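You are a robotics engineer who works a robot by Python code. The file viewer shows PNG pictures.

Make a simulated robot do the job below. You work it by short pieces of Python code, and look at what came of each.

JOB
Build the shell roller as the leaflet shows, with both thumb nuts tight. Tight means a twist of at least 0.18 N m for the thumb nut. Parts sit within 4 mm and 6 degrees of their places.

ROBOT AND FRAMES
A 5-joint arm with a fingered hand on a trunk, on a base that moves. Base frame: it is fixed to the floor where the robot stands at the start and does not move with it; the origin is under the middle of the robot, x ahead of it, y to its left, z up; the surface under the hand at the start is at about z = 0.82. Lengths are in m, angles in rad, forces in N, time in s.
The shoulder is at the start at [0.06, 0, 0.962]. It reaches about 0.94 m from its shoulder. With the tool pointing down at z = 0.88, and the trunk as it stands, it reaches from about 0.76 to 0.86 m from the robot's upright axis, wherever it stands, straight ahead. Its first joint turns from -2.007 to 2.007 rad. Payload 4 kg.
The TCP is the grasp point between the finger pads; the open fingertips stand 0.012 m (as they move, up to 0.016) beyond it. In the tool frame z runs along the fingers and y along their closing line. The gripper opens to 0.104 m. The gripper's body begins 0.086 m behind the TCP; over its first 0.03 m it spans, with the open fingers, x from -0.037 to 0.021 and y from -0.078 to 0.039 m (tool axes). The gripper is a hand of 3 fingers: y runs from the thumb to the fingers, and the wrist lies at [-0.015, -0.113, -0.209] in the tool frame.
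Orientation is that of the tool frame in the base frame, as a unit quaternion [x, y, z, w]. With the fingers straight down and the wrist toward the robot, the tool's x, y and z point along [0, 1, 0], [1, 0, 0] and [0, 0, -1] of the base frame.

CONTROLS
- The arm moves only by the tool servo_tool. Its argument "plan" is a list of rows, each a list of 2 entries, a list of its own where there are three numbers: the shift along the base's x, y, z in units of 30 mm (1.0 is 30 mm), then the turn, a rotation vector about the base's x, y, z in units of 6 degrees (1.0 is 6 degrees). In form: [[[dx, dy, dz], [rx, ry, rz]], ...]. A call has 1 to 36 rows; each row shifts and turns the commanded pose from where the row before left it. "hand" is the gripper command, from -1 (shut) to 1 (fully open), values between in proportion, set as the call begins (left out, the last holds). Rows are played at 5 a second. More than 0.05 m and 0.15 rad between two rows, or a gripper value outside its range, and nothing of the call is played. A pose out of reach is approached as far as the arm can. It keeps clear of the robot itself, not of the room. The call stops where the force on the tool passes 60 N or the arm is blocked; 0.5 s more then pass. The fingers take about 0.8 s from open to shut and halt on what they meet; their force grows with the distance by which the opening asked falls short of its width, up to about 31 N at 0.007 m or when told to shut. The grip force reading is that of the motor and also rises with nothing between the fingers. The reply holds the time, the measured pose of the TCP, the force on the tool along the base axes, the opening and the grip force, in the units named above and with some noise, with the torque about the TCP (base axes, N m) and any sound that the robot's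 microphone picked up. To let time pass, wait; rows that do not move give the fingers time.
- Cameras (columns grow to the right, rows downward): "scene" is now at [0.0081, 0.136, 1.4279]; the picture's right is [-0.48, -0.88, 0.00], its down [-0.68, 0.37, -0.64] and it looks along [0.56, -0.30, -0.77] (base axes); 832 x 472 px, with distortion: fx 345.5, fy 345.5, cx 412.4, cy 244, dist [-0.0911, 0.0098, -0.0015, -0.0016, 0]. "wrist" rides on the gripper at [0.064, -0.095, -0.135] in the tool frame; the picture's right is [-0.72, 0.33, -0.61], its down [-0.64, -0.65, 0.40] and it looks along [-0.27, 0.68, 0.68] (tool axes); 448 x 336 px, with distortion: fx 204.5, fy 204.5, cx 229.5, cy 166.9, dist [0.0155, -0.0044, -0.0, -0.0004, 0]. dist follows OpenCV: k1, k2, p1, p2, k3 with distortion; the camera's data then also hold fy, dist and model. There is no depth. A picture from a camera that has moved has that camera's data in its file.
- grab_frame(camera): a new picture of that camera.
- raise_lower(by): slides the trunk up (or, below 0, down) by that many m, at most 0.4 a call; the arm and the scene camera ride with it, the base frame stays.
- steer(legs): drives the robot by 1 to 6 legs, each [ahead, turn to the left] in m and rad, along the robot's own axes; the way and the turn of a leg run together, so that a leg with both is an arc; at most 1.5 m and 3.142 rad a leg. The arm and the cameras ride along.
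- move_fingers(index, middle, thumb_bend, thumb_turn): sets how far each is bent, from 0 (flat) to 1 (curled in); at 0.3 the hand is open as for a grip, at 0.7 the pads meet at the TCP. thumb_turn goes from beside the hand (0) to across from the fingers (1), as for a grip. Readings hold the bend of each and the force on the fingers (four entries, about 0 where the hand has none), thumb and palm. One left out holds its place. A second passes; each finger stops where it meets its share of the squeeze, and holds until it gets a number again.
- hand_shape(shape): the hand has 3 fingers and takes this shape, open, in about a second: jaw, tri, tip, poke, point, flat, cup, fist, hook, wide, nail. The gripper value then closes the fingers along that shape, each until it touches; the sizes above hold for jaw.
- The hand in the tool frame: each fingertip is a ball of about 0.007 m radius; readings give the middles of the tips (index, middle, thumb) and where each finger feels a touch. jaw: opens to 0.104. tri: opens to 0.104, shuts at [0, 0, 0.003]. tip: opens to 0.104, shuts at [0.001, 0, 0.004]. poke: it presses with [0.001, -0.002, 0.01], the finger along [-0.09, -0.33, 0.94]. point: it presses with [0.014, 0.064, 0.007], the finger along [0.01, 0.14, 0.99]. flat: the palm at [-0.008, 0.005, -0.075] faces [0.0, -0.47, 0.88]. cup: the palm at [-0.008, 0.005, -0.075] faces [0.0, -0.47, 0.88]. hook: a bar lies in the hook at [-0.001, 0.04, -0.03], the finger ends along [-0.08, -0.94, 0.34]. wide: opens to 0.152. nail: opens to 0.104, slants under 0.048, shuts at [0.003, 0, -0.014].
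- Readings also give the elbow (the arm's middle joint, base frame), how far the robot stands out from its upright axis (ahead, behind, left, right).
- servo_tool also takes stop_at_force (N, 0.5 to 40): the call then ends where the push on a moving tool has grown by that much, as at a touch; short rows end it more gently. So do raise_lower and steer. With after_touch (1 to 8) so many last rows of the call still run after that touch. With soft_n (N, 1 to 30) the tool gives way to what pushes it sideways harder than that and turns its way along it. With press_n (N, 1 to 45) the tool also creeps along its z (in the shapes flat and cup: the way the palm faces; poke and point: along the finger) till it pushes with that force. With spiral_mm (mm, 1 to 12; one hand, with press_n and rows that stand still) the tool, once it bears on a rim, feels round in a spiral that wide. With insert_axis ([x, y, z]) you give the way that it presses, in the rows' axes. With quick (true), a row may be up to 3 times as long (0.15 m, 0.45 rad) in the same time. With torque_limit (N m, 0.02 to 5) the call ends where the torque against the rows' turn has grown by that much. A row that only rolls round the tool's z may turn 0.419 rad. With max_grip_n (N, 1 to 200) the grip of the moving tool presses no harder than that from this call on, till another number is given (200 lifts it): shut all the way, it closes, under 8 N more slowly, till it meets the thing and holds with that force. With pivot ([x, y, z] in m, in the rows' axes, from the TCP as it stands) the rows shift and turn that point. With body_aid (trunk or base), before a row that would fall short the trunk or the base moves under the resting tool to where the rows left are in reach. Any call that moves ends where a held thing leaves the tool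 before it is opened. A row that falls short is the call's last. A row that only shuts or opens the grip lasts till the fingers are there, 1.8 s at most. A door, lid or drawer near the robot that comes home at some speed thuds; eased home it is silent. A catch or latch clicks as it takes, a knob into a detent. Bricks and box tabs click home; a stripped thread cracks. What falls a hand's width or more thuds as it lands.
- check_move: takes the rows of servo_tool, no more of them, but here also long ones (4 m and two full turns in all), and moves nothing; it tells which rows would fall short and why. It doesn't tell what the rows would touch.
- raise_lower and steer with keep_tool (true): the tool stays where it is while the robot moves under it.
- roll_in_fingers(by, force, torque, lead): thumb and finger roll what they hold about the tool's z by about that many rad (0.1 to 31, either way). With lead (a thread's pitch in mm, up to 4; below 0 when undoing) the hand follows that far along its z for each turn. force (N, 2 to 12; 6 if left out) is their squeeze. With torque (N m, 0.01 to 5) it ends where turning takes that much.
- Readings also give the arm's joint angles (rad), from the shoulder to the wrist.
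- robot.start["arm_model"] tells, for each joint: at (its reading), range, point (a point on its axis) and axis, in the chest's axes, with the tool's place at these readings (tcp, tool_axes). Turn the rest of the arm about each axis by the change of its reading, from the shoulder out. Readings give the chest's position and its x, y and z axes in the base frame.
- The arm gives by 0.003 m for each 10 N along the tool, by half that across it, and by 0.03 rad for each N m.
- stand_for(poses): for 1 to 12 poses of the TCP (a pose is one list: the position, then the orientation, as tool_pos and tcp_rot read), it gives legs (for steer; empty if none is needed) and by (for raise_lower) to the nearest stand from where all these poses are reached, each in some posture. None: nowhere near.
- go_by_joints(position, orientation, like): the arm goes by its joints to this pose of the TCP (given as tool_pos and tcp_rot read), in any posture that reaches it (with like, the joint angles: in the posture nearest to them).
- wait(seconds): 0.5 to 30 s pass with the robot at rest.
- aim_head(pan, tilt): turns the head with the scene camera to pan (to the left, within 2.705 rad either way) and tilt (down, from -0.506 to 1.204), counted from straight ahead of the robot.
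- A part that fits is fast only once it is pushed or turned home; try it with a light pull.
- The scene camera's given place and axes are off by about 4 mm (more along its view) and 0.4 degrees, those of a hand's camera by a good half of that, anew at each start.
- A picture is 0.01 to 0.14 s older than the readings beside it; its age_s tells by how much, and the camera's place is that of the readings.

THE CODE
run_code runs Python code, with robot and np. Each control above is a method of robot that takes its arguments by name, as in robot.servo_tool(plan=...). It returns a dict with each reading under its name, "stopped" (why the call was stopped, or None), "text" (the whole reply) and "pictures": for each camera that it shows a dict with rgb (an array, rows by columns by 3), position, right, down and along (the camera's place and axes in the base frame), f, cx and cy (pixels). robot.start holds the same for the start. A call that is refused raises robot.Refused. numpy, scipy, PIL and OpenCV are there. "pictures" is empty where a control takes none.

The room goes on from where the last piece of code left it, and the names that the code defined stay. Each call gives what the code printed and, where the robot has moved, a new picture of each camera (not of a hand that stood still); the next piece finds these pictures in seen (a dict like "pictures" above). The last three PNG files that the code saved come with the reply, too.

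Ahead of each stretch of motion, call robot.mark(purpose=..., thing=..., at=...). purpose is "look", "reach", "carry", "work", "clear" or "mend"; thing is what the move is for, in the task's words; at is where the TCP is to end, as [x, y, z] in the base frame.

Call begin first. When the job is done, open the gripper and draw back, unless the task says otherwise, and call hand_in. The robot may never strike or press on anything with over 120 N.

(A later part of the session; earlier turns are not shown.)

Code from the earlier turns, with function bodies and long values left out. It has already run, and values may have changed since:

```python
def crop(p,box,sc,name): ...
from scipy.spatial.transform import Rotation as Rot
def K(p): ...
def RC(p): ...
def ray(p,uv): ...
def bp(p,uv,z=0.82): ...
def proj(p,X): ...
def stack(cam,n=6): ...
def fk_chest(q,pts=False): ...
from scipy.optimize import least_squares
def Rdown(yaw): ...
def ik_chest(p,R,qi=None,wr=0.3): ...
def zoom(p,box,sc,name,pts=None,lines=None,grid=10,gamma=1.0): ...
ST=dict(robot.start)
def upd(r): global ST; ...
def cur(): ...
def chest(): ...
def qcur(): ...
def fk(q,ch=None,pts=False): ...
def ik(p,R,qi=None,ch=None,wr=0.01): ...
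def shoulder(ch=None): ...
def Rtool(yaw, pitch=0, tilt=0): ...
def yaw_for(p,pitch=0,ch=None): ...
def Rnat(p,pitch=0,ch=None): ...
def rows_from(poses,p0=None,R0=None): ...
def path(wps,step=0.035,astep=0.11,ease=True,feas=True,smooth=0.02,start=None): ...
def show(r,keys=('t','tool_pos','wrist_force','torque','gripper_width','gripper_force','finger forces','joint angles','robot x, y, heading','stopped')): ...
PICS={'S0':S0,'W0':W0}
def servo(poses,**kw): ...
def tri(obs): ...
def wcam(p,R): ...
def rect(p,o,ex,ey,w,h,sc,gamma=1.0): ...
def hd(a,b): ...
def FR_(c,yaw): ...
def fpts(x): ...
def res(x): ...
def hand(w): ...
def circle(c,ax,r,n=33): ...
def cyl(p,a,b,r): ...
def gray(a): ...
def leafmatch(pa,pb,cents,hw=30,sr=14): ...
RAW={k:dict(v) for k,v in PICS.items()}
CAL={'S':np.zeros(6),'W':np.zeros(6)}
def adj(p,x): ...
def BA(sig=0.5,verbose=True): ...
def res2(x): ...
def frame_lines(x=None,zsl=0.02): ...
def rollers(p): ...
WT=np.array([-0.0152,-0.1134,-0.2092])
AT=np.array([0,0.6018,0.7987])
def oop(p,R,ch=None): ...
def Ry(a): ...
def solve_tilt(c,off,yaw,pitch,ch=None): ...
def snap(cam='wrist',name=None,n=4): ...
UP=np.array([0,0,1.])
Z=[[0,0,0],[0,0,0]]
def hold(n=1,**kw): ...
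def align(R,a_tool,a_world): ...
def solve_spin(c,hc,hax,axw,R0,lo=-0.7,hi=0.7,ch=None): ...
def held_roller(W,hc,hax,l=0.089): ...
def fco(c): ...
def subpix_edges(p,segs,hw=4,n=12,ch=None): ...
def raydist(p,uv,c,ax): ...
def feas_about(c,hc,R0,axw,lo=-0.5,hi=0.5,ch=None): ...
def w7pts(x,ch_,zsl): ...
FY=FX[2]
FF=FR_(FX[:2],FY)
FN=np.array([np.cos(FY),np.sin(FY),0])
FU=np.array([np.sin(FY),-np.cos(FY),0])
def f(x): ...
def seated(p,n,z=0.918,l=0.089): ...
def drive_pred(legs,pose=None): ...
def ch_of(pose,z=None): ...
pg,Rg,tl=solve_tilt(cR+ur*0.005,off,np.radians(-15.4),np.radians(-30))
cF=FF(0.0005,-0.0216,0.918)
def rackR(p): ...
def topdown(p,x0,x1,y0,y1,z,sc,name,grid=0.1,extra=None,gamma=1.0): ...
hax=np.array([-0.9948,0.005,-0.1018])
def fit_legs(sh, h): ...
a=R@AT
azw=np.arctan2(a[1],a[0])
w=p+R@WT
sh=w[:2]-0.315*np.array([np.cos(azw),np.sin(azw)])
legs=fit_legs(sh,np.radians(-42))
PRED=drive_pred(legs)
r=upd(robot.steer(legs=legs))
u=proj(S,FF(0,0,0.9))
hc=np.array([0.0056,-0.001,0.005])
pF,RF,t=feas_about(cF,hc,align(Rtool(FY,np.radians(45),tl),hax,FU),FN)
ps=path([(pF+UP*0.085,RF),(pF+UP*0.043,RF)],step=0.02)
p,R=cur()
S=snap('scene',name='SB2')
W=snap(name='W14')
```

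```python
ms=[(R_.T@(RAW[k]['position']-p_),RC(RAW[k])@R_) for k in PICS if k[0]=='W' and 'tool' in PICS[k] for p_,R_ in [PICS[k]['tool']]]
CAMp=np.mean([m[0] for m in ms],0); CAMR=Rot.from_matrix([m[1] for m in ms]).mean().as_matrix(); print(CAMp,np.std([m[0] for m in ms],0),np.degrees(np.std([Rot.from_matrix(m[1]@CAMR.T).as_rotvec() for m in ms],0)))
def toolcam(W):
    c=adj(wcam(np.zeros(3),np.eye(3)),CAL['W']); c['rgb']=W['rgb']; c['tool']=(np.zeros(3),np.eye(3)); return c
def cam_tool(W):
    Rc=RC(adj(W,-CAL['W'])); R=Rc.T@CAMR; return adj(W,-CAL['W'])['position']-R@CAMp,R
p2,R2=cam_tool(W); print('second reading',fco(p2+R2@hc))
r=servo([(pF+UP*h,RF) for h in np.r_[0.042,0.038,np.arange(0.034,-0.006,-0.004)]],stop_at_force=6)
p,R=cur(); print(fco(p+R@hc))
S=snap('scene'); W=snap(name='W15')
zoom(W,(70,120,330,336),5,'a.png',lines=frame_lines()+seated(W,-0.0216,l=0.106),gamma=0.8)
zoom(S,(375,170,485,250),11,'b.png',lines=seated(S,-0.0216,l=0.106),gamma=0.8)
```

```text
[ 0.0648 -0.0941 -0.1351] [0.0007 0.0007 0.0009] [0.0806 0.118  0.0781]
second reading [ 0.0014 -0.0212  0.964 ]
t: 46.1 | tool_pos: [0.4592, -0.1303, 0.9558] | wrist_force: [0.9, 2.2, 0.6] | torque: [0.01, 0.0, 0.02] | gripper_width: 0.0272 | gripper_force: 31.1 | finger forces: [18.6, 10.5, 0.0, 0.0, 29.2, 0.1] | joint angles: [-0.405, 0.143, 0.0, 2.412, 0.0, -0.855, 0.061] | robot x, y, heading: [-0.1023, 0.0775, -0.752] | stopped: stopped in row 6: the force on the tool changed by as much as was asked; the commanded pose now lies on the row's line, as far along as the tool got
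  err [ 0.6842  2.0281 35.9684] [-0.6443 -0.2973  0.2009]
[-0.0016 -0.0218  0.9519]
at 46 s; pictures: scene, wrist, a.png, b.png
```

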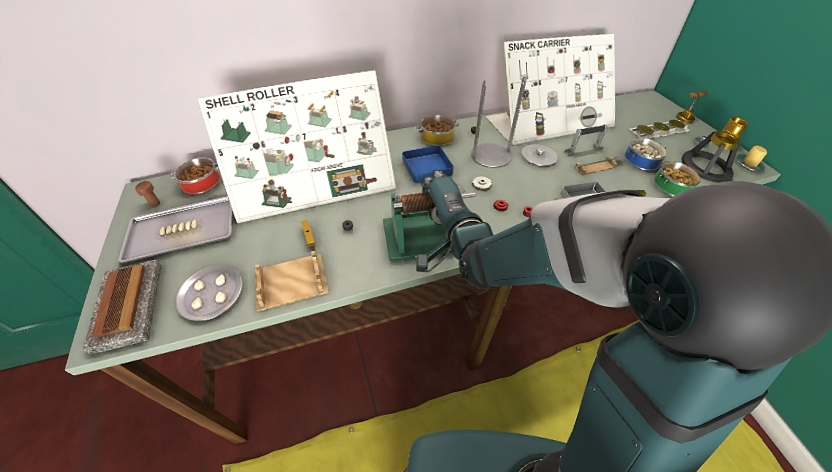

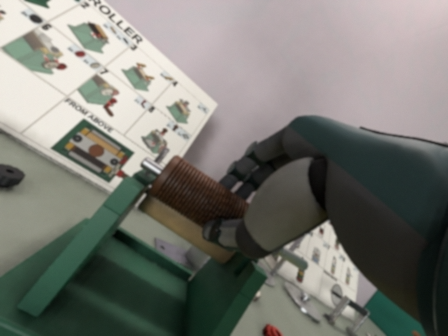

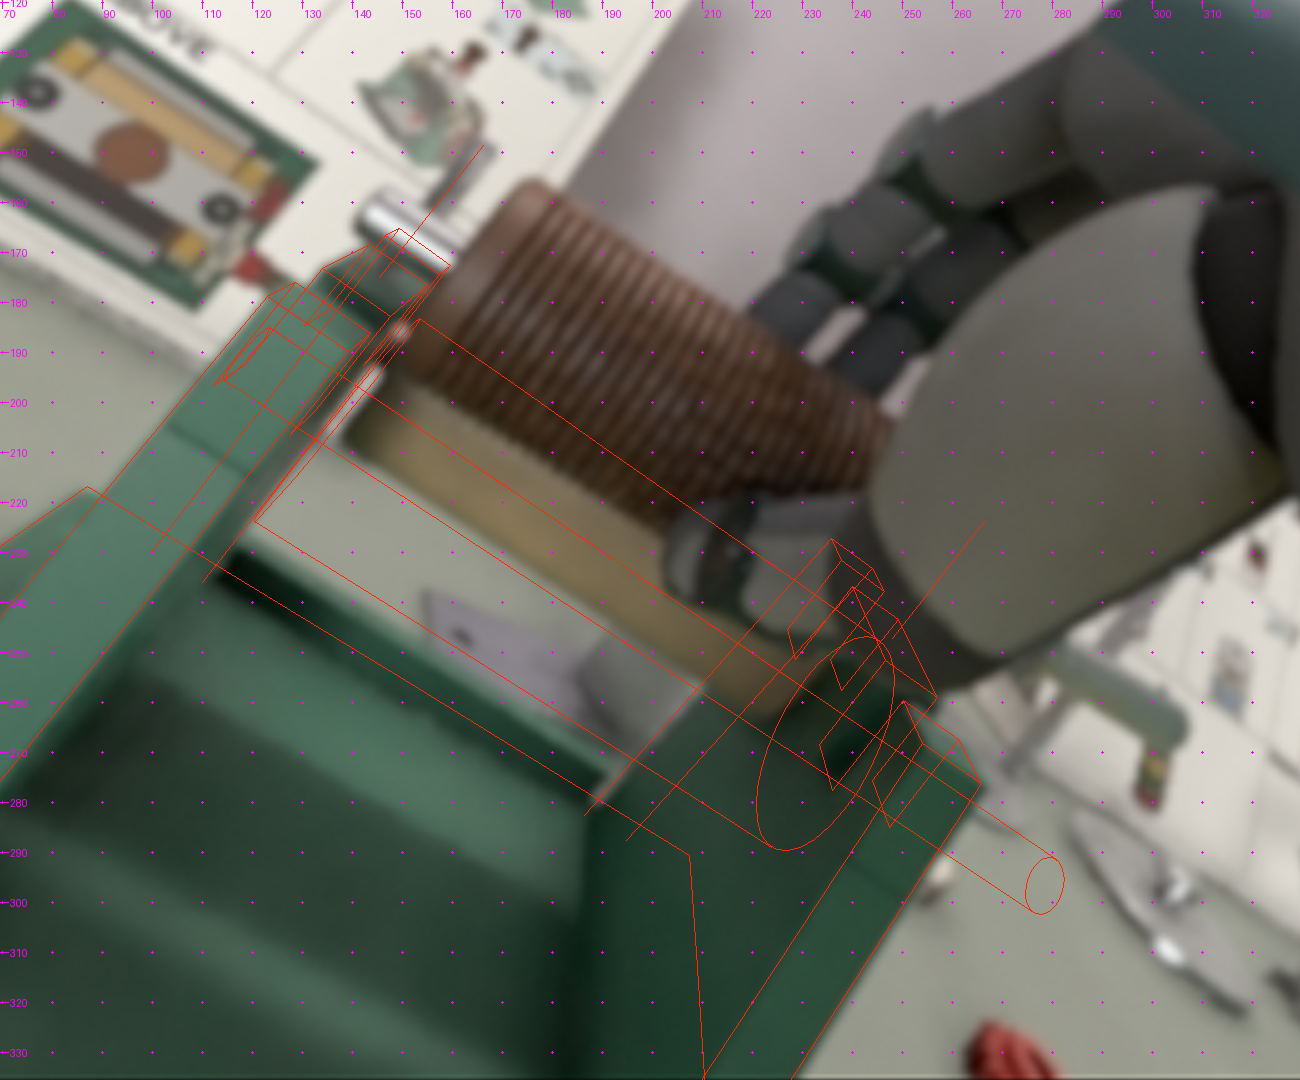

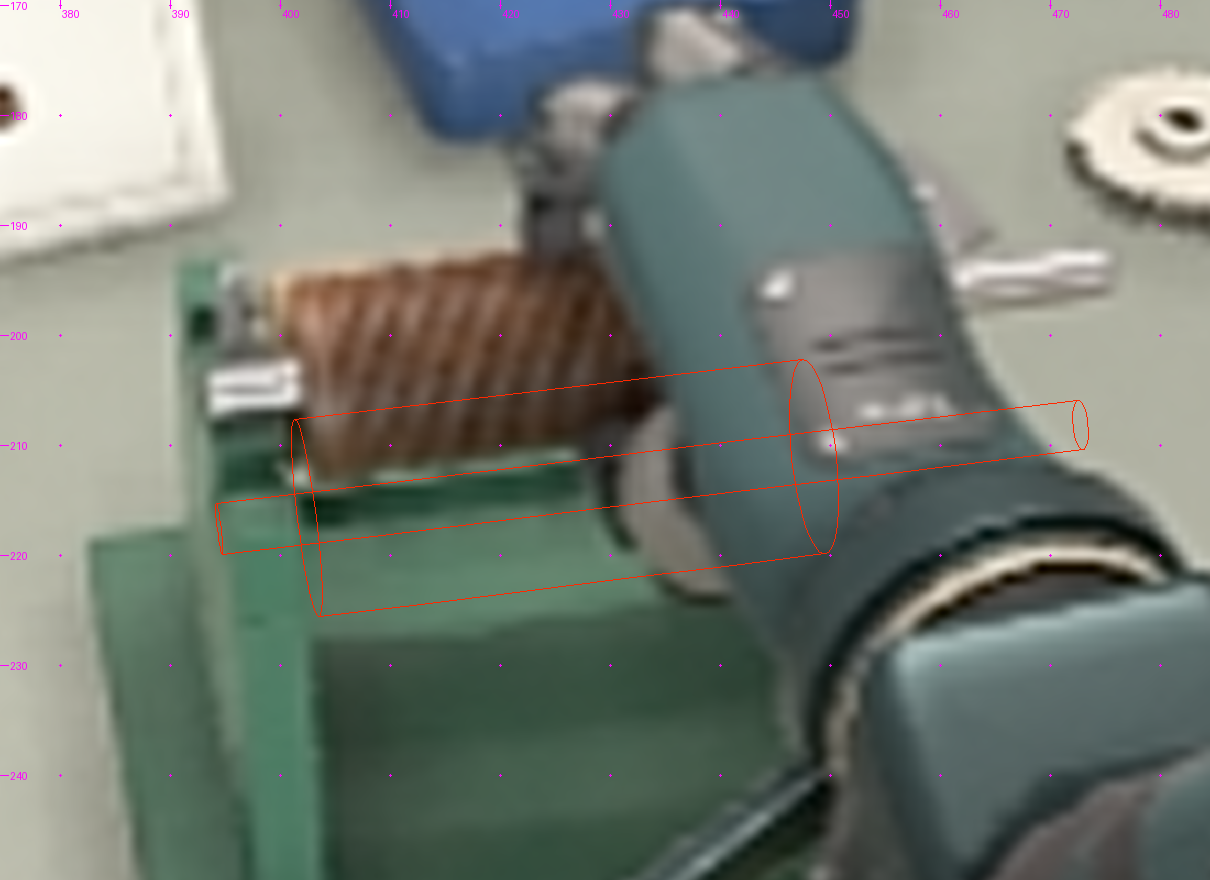

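```python
p2,R2=cam_tool(W); print('second reading',fco(p2+R2@hc),'fk',fco(fk(qcur())[0]+R@hc),'cam',fco(W['position']))
L=[circle(FF(u_,-0.0216,0.952),FU,0.019) for u_ in (-0.0548,-0.0505)]+[circle(FF(u_,0.0216,0.918),FU,0.02) for u_ in (-0.0505,0.0535)]
zoom(W,(115,140,205,230),13,'a.png',gamma=0.6)
zoom(W,(115,140,205,230),13,'b.png',lines=L+frame_lines(),gamma=0.6)
zoom(W,(205,225,305,300),12,'c.png',lines=L+frame_lines(),gamma=0.5)
```

```text
second reading [ 0.0006 -0.0225  0.9518] fk [-0.0009 -0.0232  0.9495] cam [-0.0444 -0.1914  0.9868]
at 46 s; pictures: a.png, b.png, c.png
```

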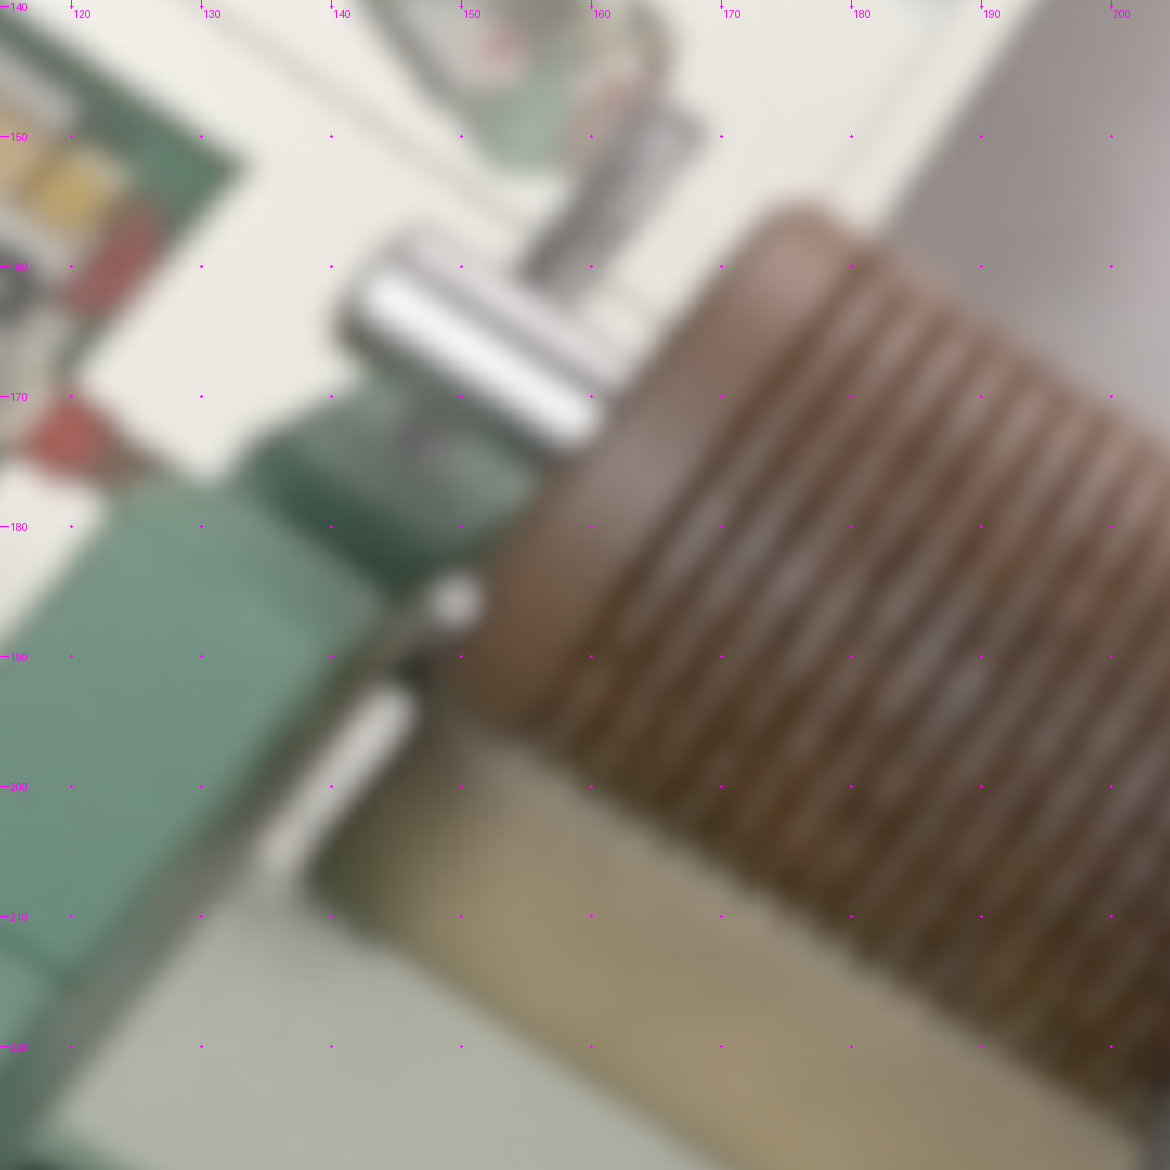

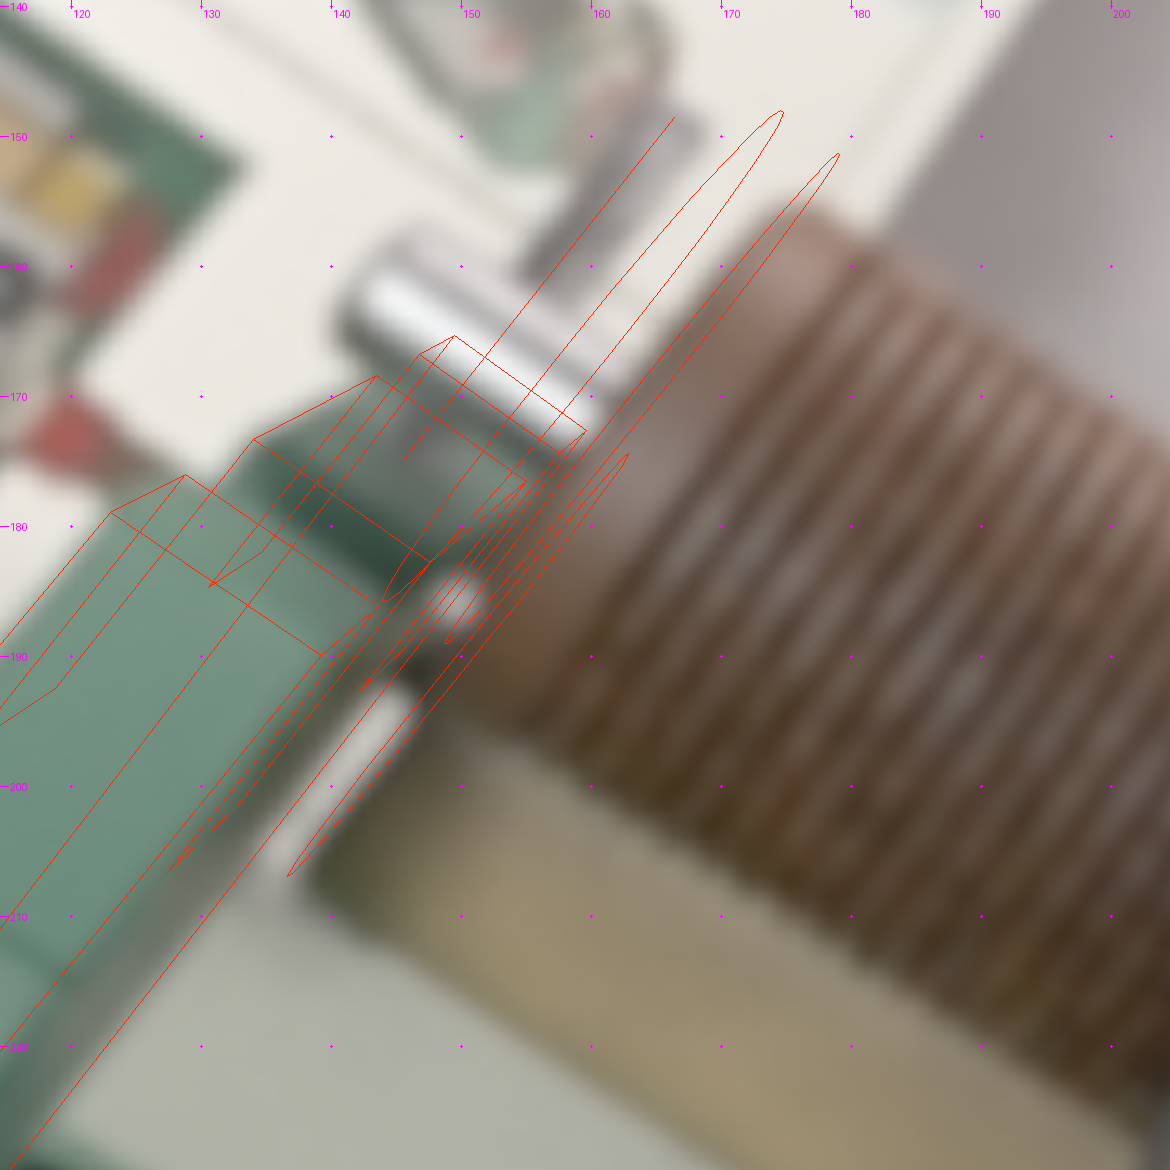

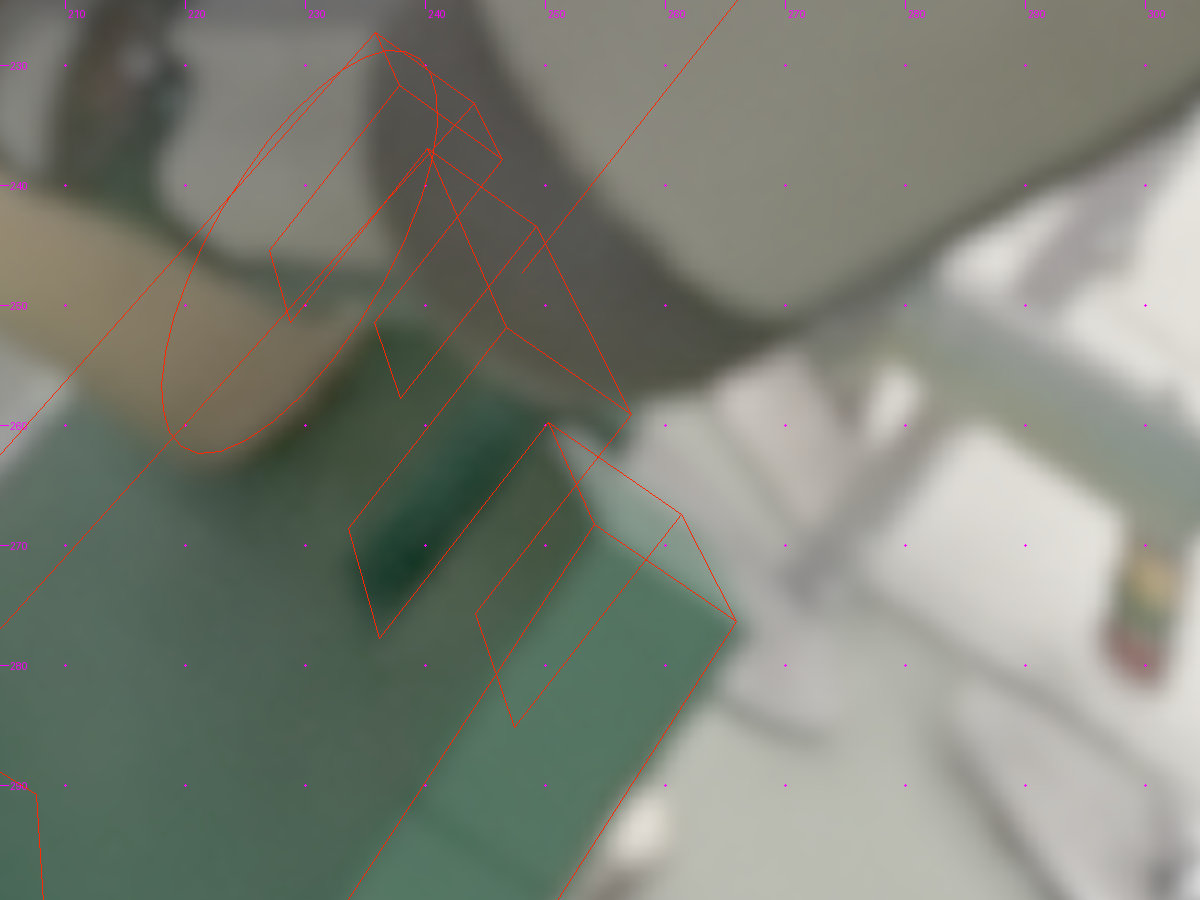

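```python
p,R=cur(); q=p-FU*0.0013+FN*0.0005
r=servo([(p+UP*0.002,R),(q+UP*0.002,R),(q+UP*0.001,R)]+[(q-UP*h,R) for h in np.arange(0.002,0.04,0.004)],stop_at_force=6)
p,R=cur(); print(fco(p+R@hc))
S=snap('scene'); W=snap(name='W16'); p2,R2=cam_tool(W); print(fco(p2+R2@hc))
zoom(W,(70,120,330,336),5,'a.png',lines=frame_lines()+seated(W,-0.0216,l=0.106),gamma=0.7)
zoom(S,(375,170,485,250),11,'b.png',lines=seated(S,-0.0216,l=0.106),gamma=0.8)
```

```text
t: 47.8 | tool_pos: [0.4588, -0.1316, 0.9533] | wrist_force: [0.5, 0.0, -1.9] | torque: [-0.01, 0.02, -0.01] | gripper_width: 0.0272 | gripper_force: 30.9 | finger forces: [17.9, 10.1, 0.0, 0.1, 29.3, 0.0] | joint angles: [-0.405, 0.15, 0.0, 2.41, 0.0, -0.855, 0.063] | robot x, y, heading: [-0.1023, 0.0775, -0.752] | stopped: stopped in row 6: the force on the tool changed by as much as was asked; the commanded pose now lies on the row's line, as far along as the tool got
  err [-1.3931 -2.2766 35.5   ] [0.0283 0.3279 0.0744]
[-0.0003 -0.0217  0.9494]
[-0.0015 -0.0208  0.9484]
at 48 s; pictures: scene, wrist, a.png, b.png
```

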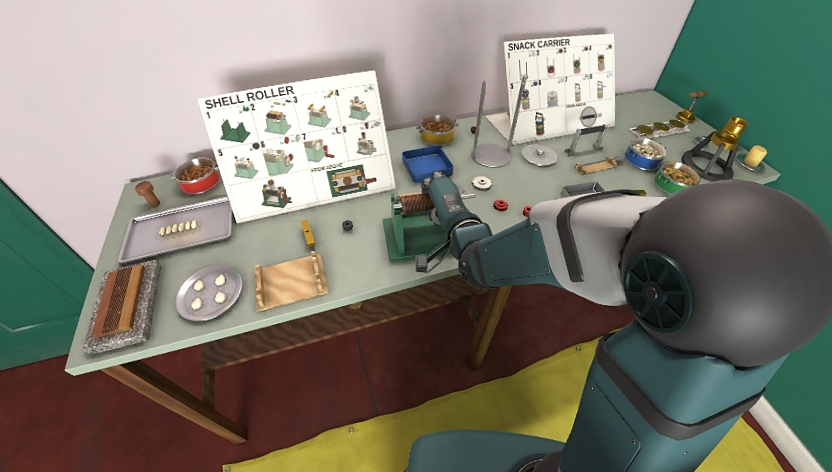

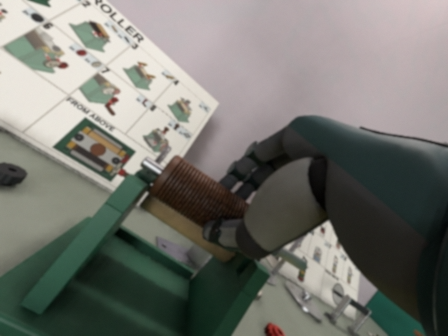

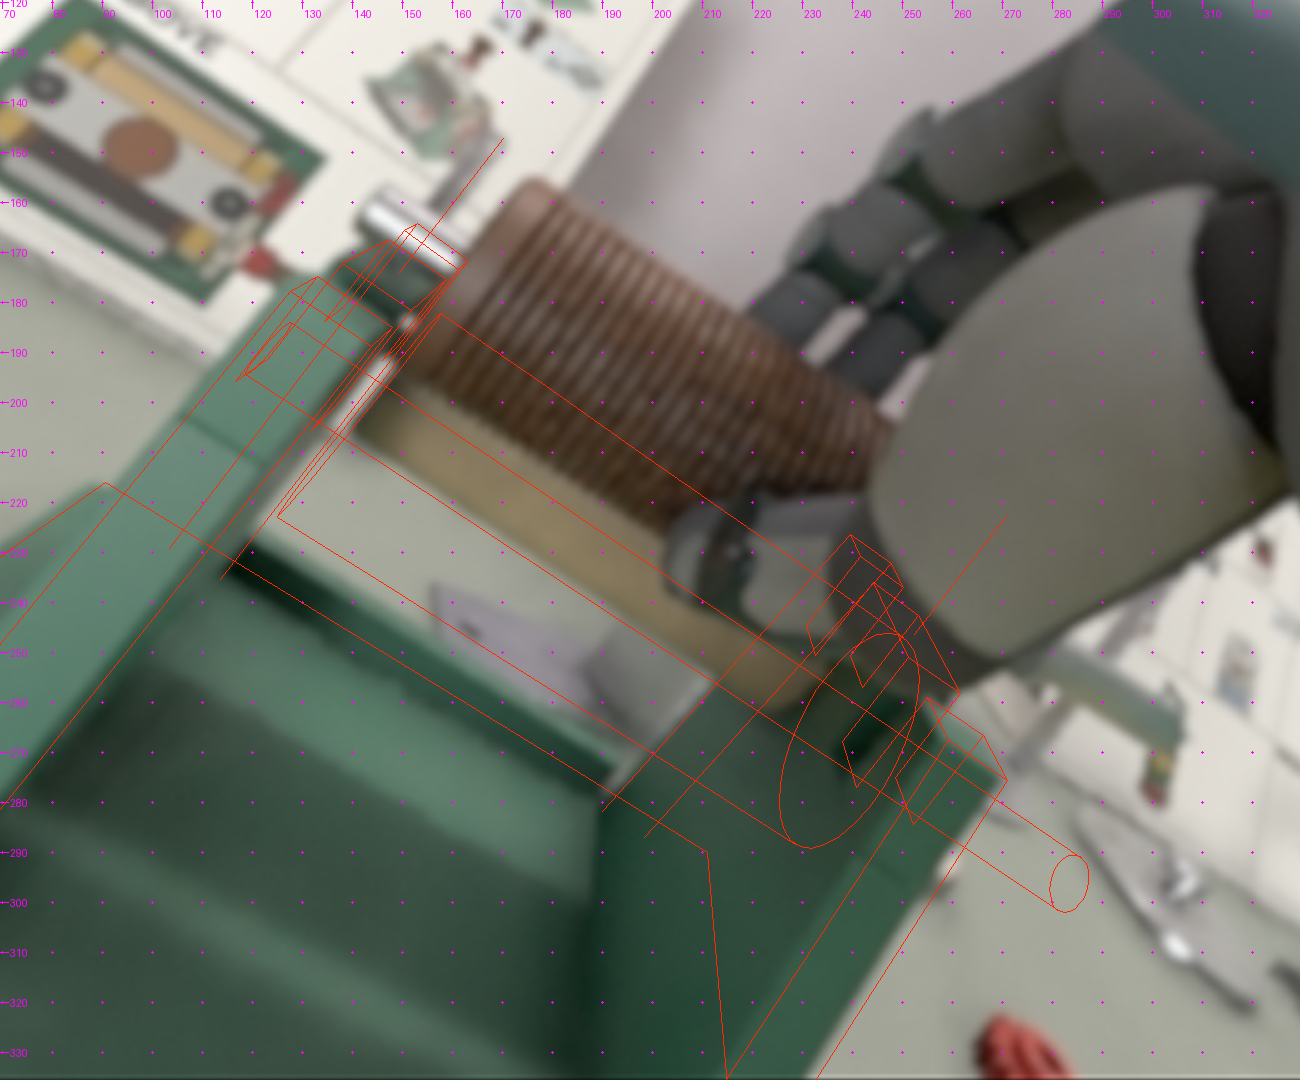

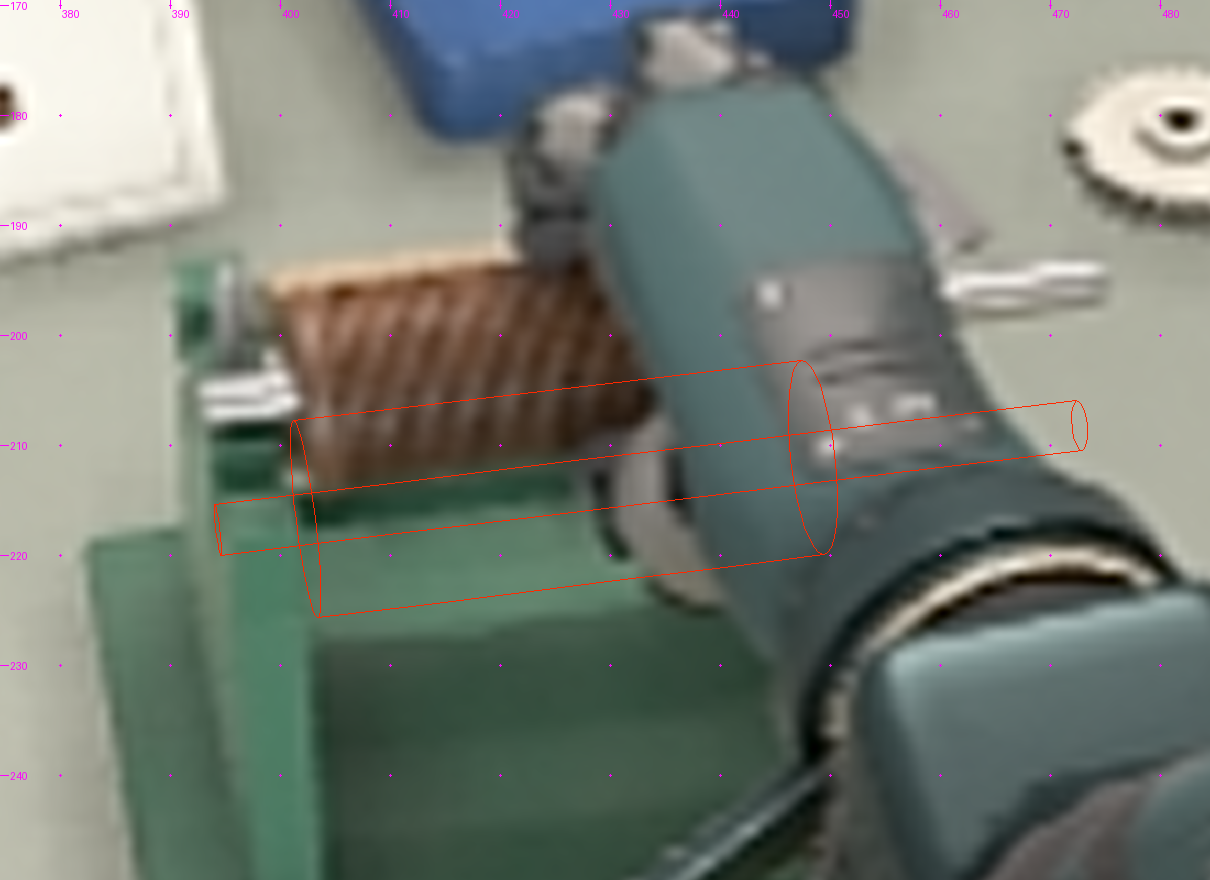

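```python
p,R=cur(); q=p-FU*0.0018
r=servo([(p+UP*0.003,R),(q+UP*0.003,R),(q+UP*0.002,R)]+[(q-UP*h,R) for h in np.arange(0.001,0.039,0.004)],stop_at_force=7)
p,R=cur(); print(fco(p+R@hc))
S=snap('scene'); W=snap(name='W17'); p2,R2=cam_tool(W); print(fco(p2+R2@hc))
zoom(W,(90,130,320,320),5.5,'a.png',gamma=0.6)
zoom(S,(375,170,485,250),11,'b.png',lines=seated(S,-0.0216,l=0.106),gamma=0.8)
```

```text
t: 50.1 | tool_pos: [0.4578, -0.1304, 0.945] | wrist_force: [-0.1, -0.8, -1.4] | torque: [0.05, 0.02, 0.03] | gripper_width: 0.0272 | gripper_force: 31.4 | finger forces: [19.1, 9.7, 0.0, 0.0, 29.3, 0.1] | joint angles: [-0.407, 0.176, 0.0, 2.416, 0.0, -0.894, 0.066] | robot x, y, heading: [-0.1023, 0.0775, -0.752] | stopped: stopped in row 9: the force on the tool changed by as much as was asked; the commanded pose now lies on the row's line, as far along as the tool got
  err [-1.7448 -0.4387 28.7   ] [ 0.1435 -0.4715  0.0816]
[-0.001  -0.023   0.9412]
[-0.0013 -0.0224  0.9406]
at 50 s; pictures: scene, wrist, a.png, b.png
```

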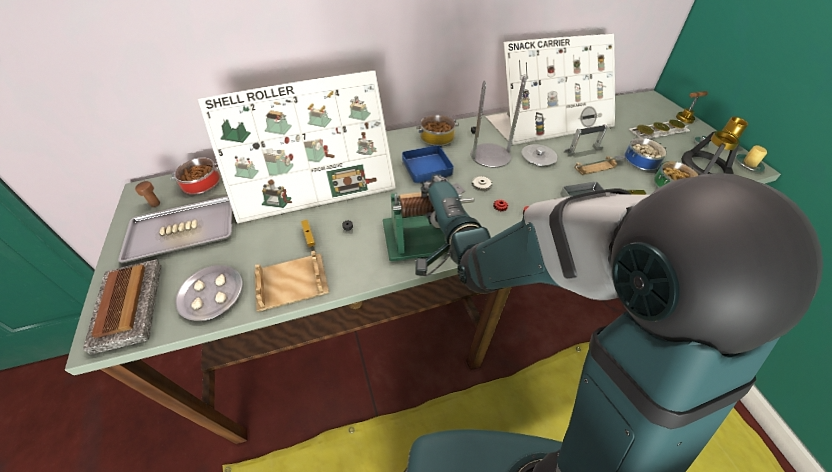

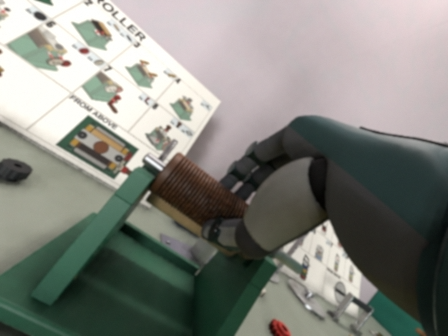

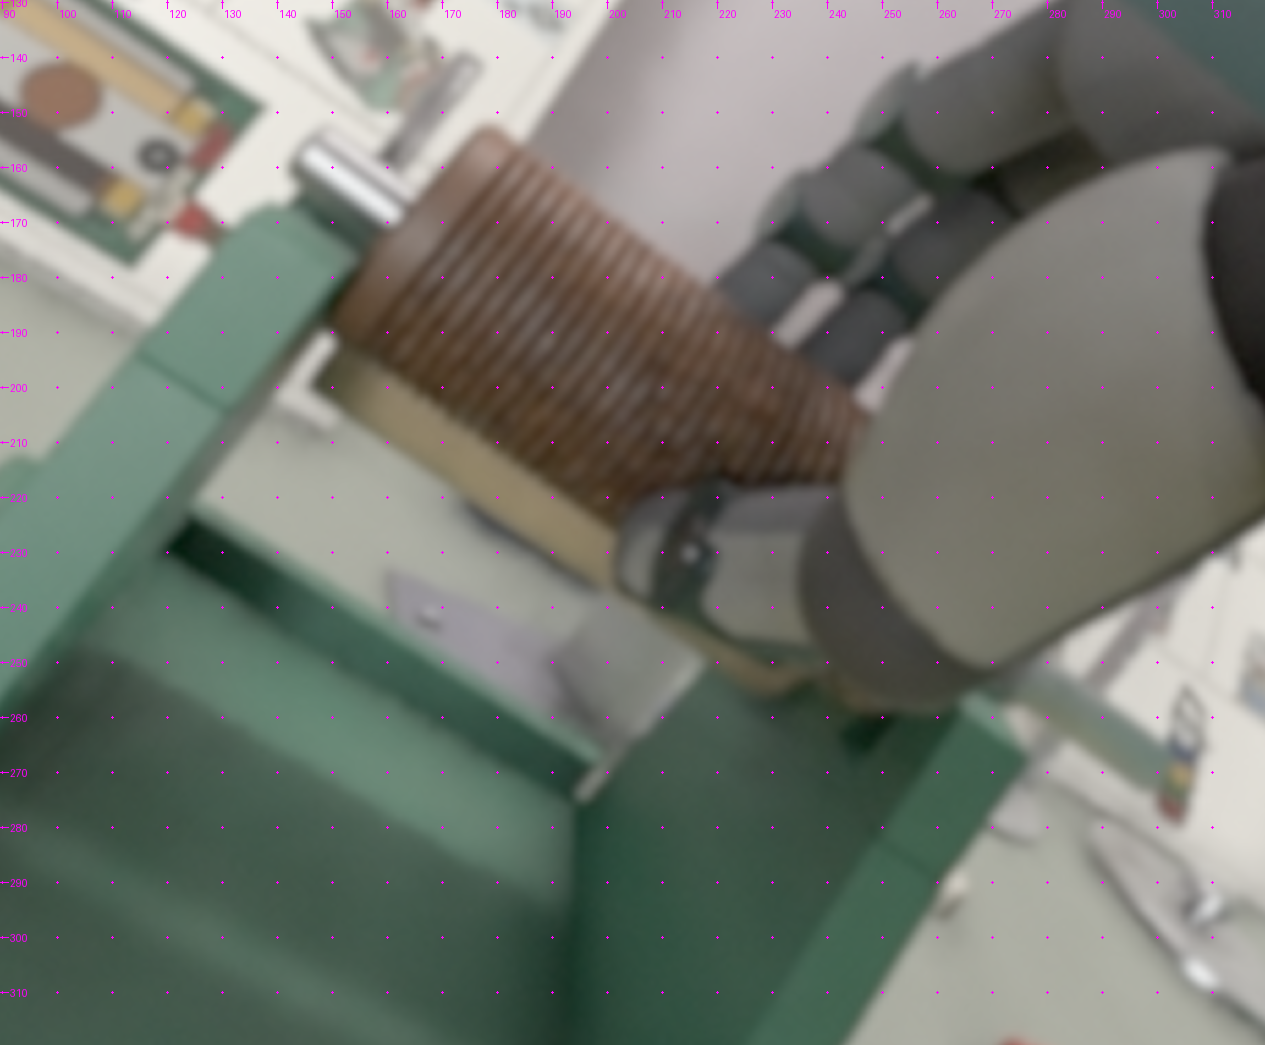

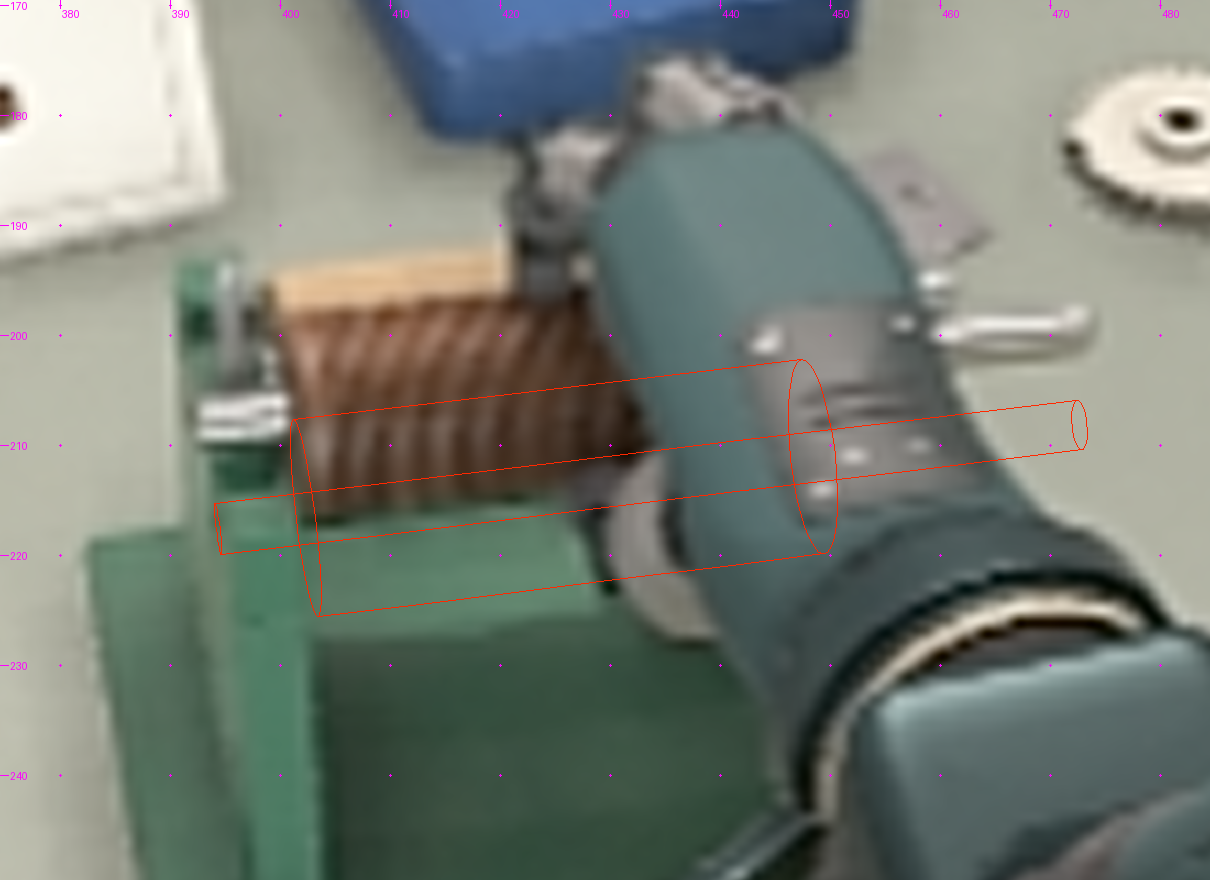

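```python
p,R=cur(); q=p+FU*0.0012+FN*0.0008
rows=rows_from([(q,R)])+[Z]*11
try:
    r=upd(robot.servo_tool(plan=rows,press_n=4,insert_axis=[0,0,-1])); show(r)
except robot.Refused as e: print('refused',e)
p,R=cur(); print(fco(p+R@hc))
S=snap('scene'); W=snap(name='W18'); p2,R2=cam_tool(W); print(fco(p2+R2@hc))
zoom(W,(90,130,320,320),5.5,'a.png',gamma=0.6,lines=seated(W,-0.0216,l=0.106))
zoom(S,(375,170,485,250),11,'b.png',lines=seated(S,-0.0216,l=0.106),gamma=0.8)
```

```text
t: 52.6 | tool_pos: [0.4594, -0.1324, 0.9448] | wrist_force: [-1.2, -1.0, 3.1] | torque: [0.05, -0.03, -0.08] | gripper_width: 0.0267 | gripper_force: 30.3 | finger forces: [19.4, 11.0, 0.0, 0.0, 28.5, 0.1] | joint angles: [-0.403, 0.175, 0.0, 2.41, 0.0, -0.88, 0.07] | robot x, y, heading: [-0.1023, 0.0775, -0.752] | stopped: None
[ 0.0002 -0.0208  0.941 ]
[ 0.001  -0.0213  0.941 ]
at 53 s; pictures: scene, wrist, a.png, b.png
```

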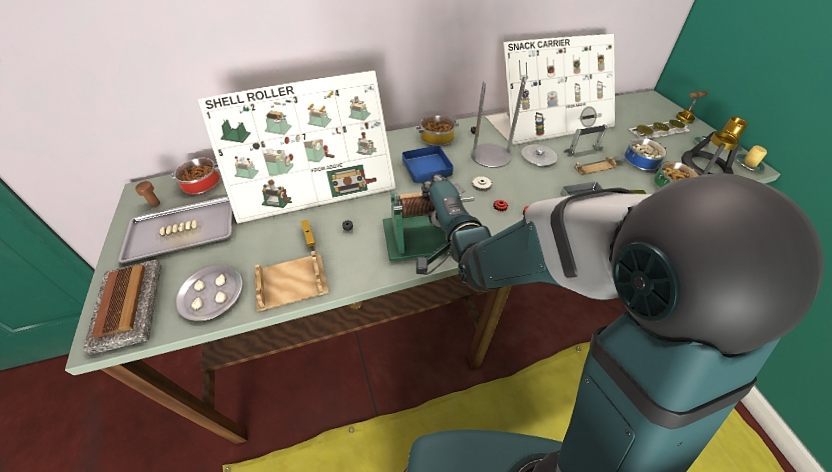

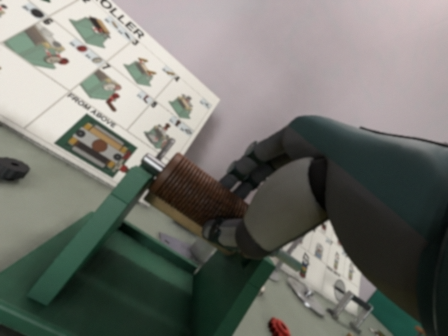

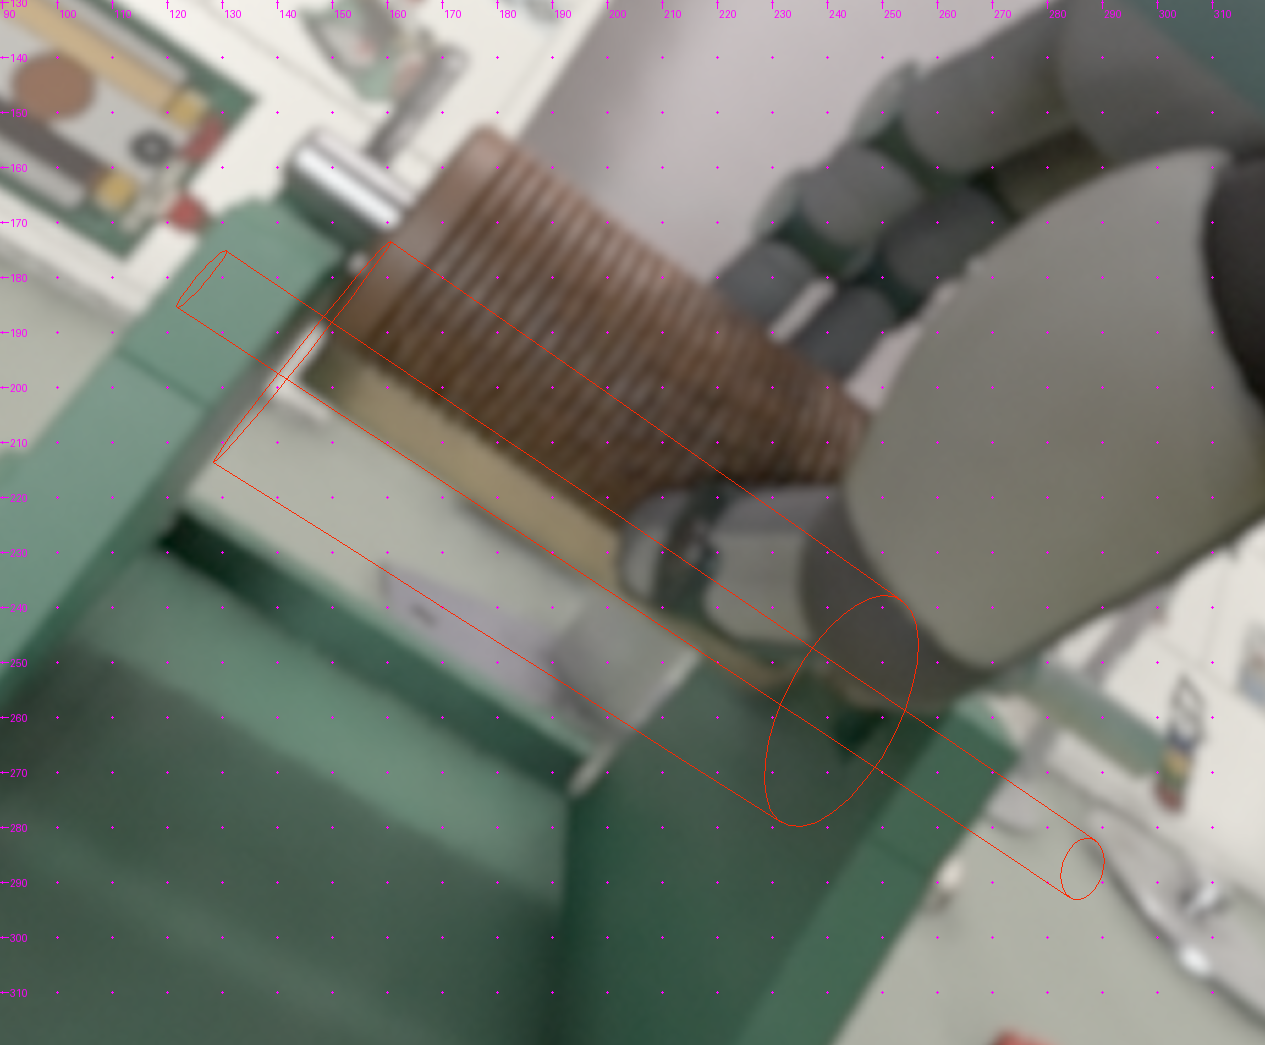

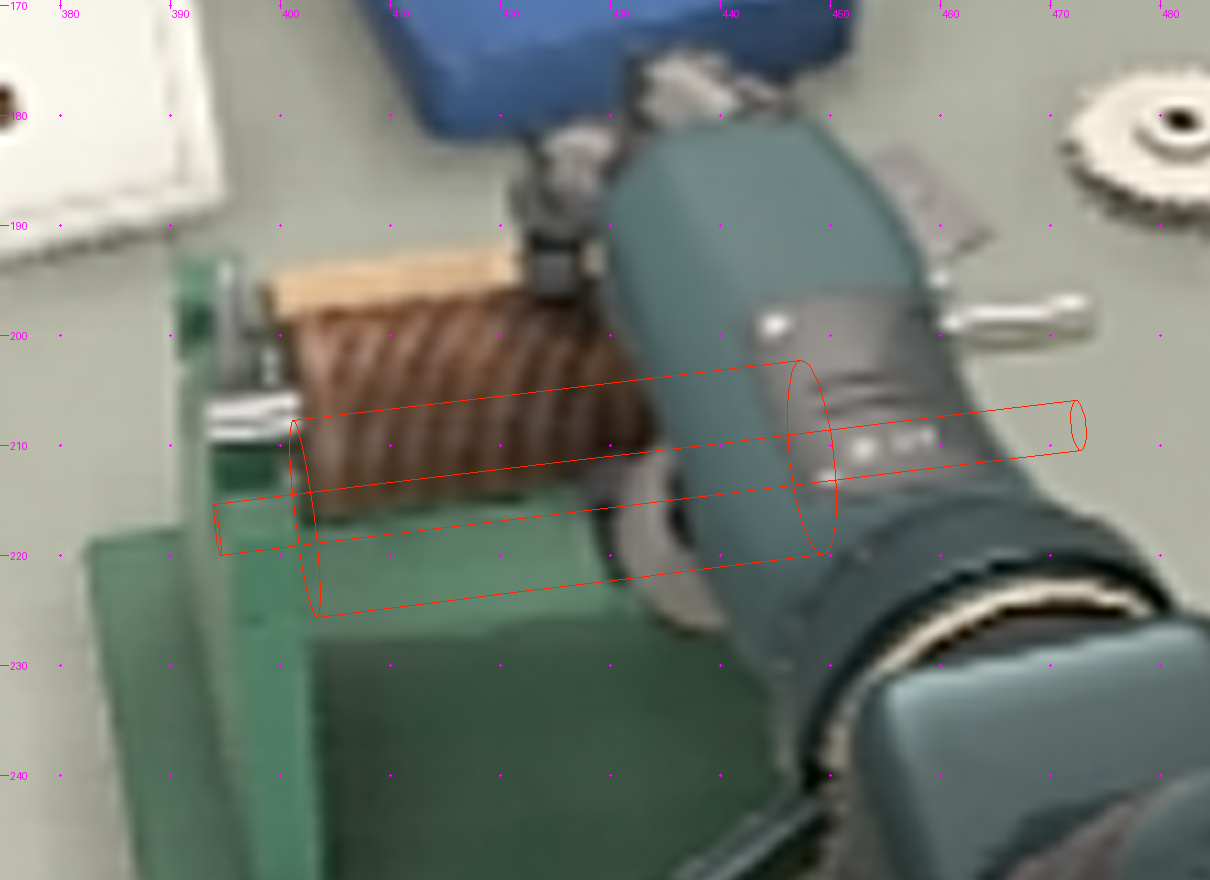

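```python
p,R=cur(); q=p-FN*0.0058-FU*0.0006
servo([(p+UP*0.002,R),((p+q)/2+UP*0.002,R),(q+UP*0.002,R)])
r=upd(robot.servo_tool(plan=[Z]*12,press_n=4,insert_axis=[0,0,-1])); show(r)
p,R=cur(); print(fco(p+R@hc))
S=snap('scene'); W=snap(name='W19'); p2,R2=cam_tool(W); print(fco(p2+R2@hc))
zoom(W,(90,130,320,320),5.5,'a.png',gamma=0.6,lines=seated(W,-0.0216,l=0.106))
zoom(S,(375,170,485,250),11,'b.png',lines=seated(S,-0.0216,l=0.106),gamma=0.8)
```

```text
t: 53.7 | tool_pos: [0.4513, -0.1266, 0.9522] | wrist_force: [-5.3, 1.9, 11.4] | torque: [-0.22, -0.03, -0.07] | gripper_width: 0.0174 | gripper_force: 23.7 | finger forces: [0.0, 14.8, 0.0, 0.0, 0.1, 0.1] | joint angles: [-0.407, 0.143, 0.0, 2.433, 0.0, -0.874, 0.068] | robot x, y, heading: [-0.1026, 0.0777, -0.752] | stopped: None
  err [-3.0681  2.8539  5.4   ] [-0.1227 -0.3688  0.3396]
t: 54.8 | tool_pos: [0.4524, -0.1295, 0.9569] | wrist_force: [-3.2, 0.8, 4.0] | torque: [-0.05, 0.0, -0.04] | gripper_width: 0.004 | gripper_force: 30.7 | finger forces: [0.1, 0.0, 0.0, 0.0, 0.1, 0.0] | joint angles: [-0.405, 0.127, 0.0, 2.429, 0.0, -0.86, 0.063] | robot x, y, heading: [-0.1023, 0.0774, -0.752] | stopped: stopped in row 3: the held thing left the tool; the commanded pose is now the measured one
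[ 0.0005 -0.0283  0.9531]
[ 0.0003 -0.0288  0.9533]
at 55 s; pictures: scene, wrist, a.png, b.png
```

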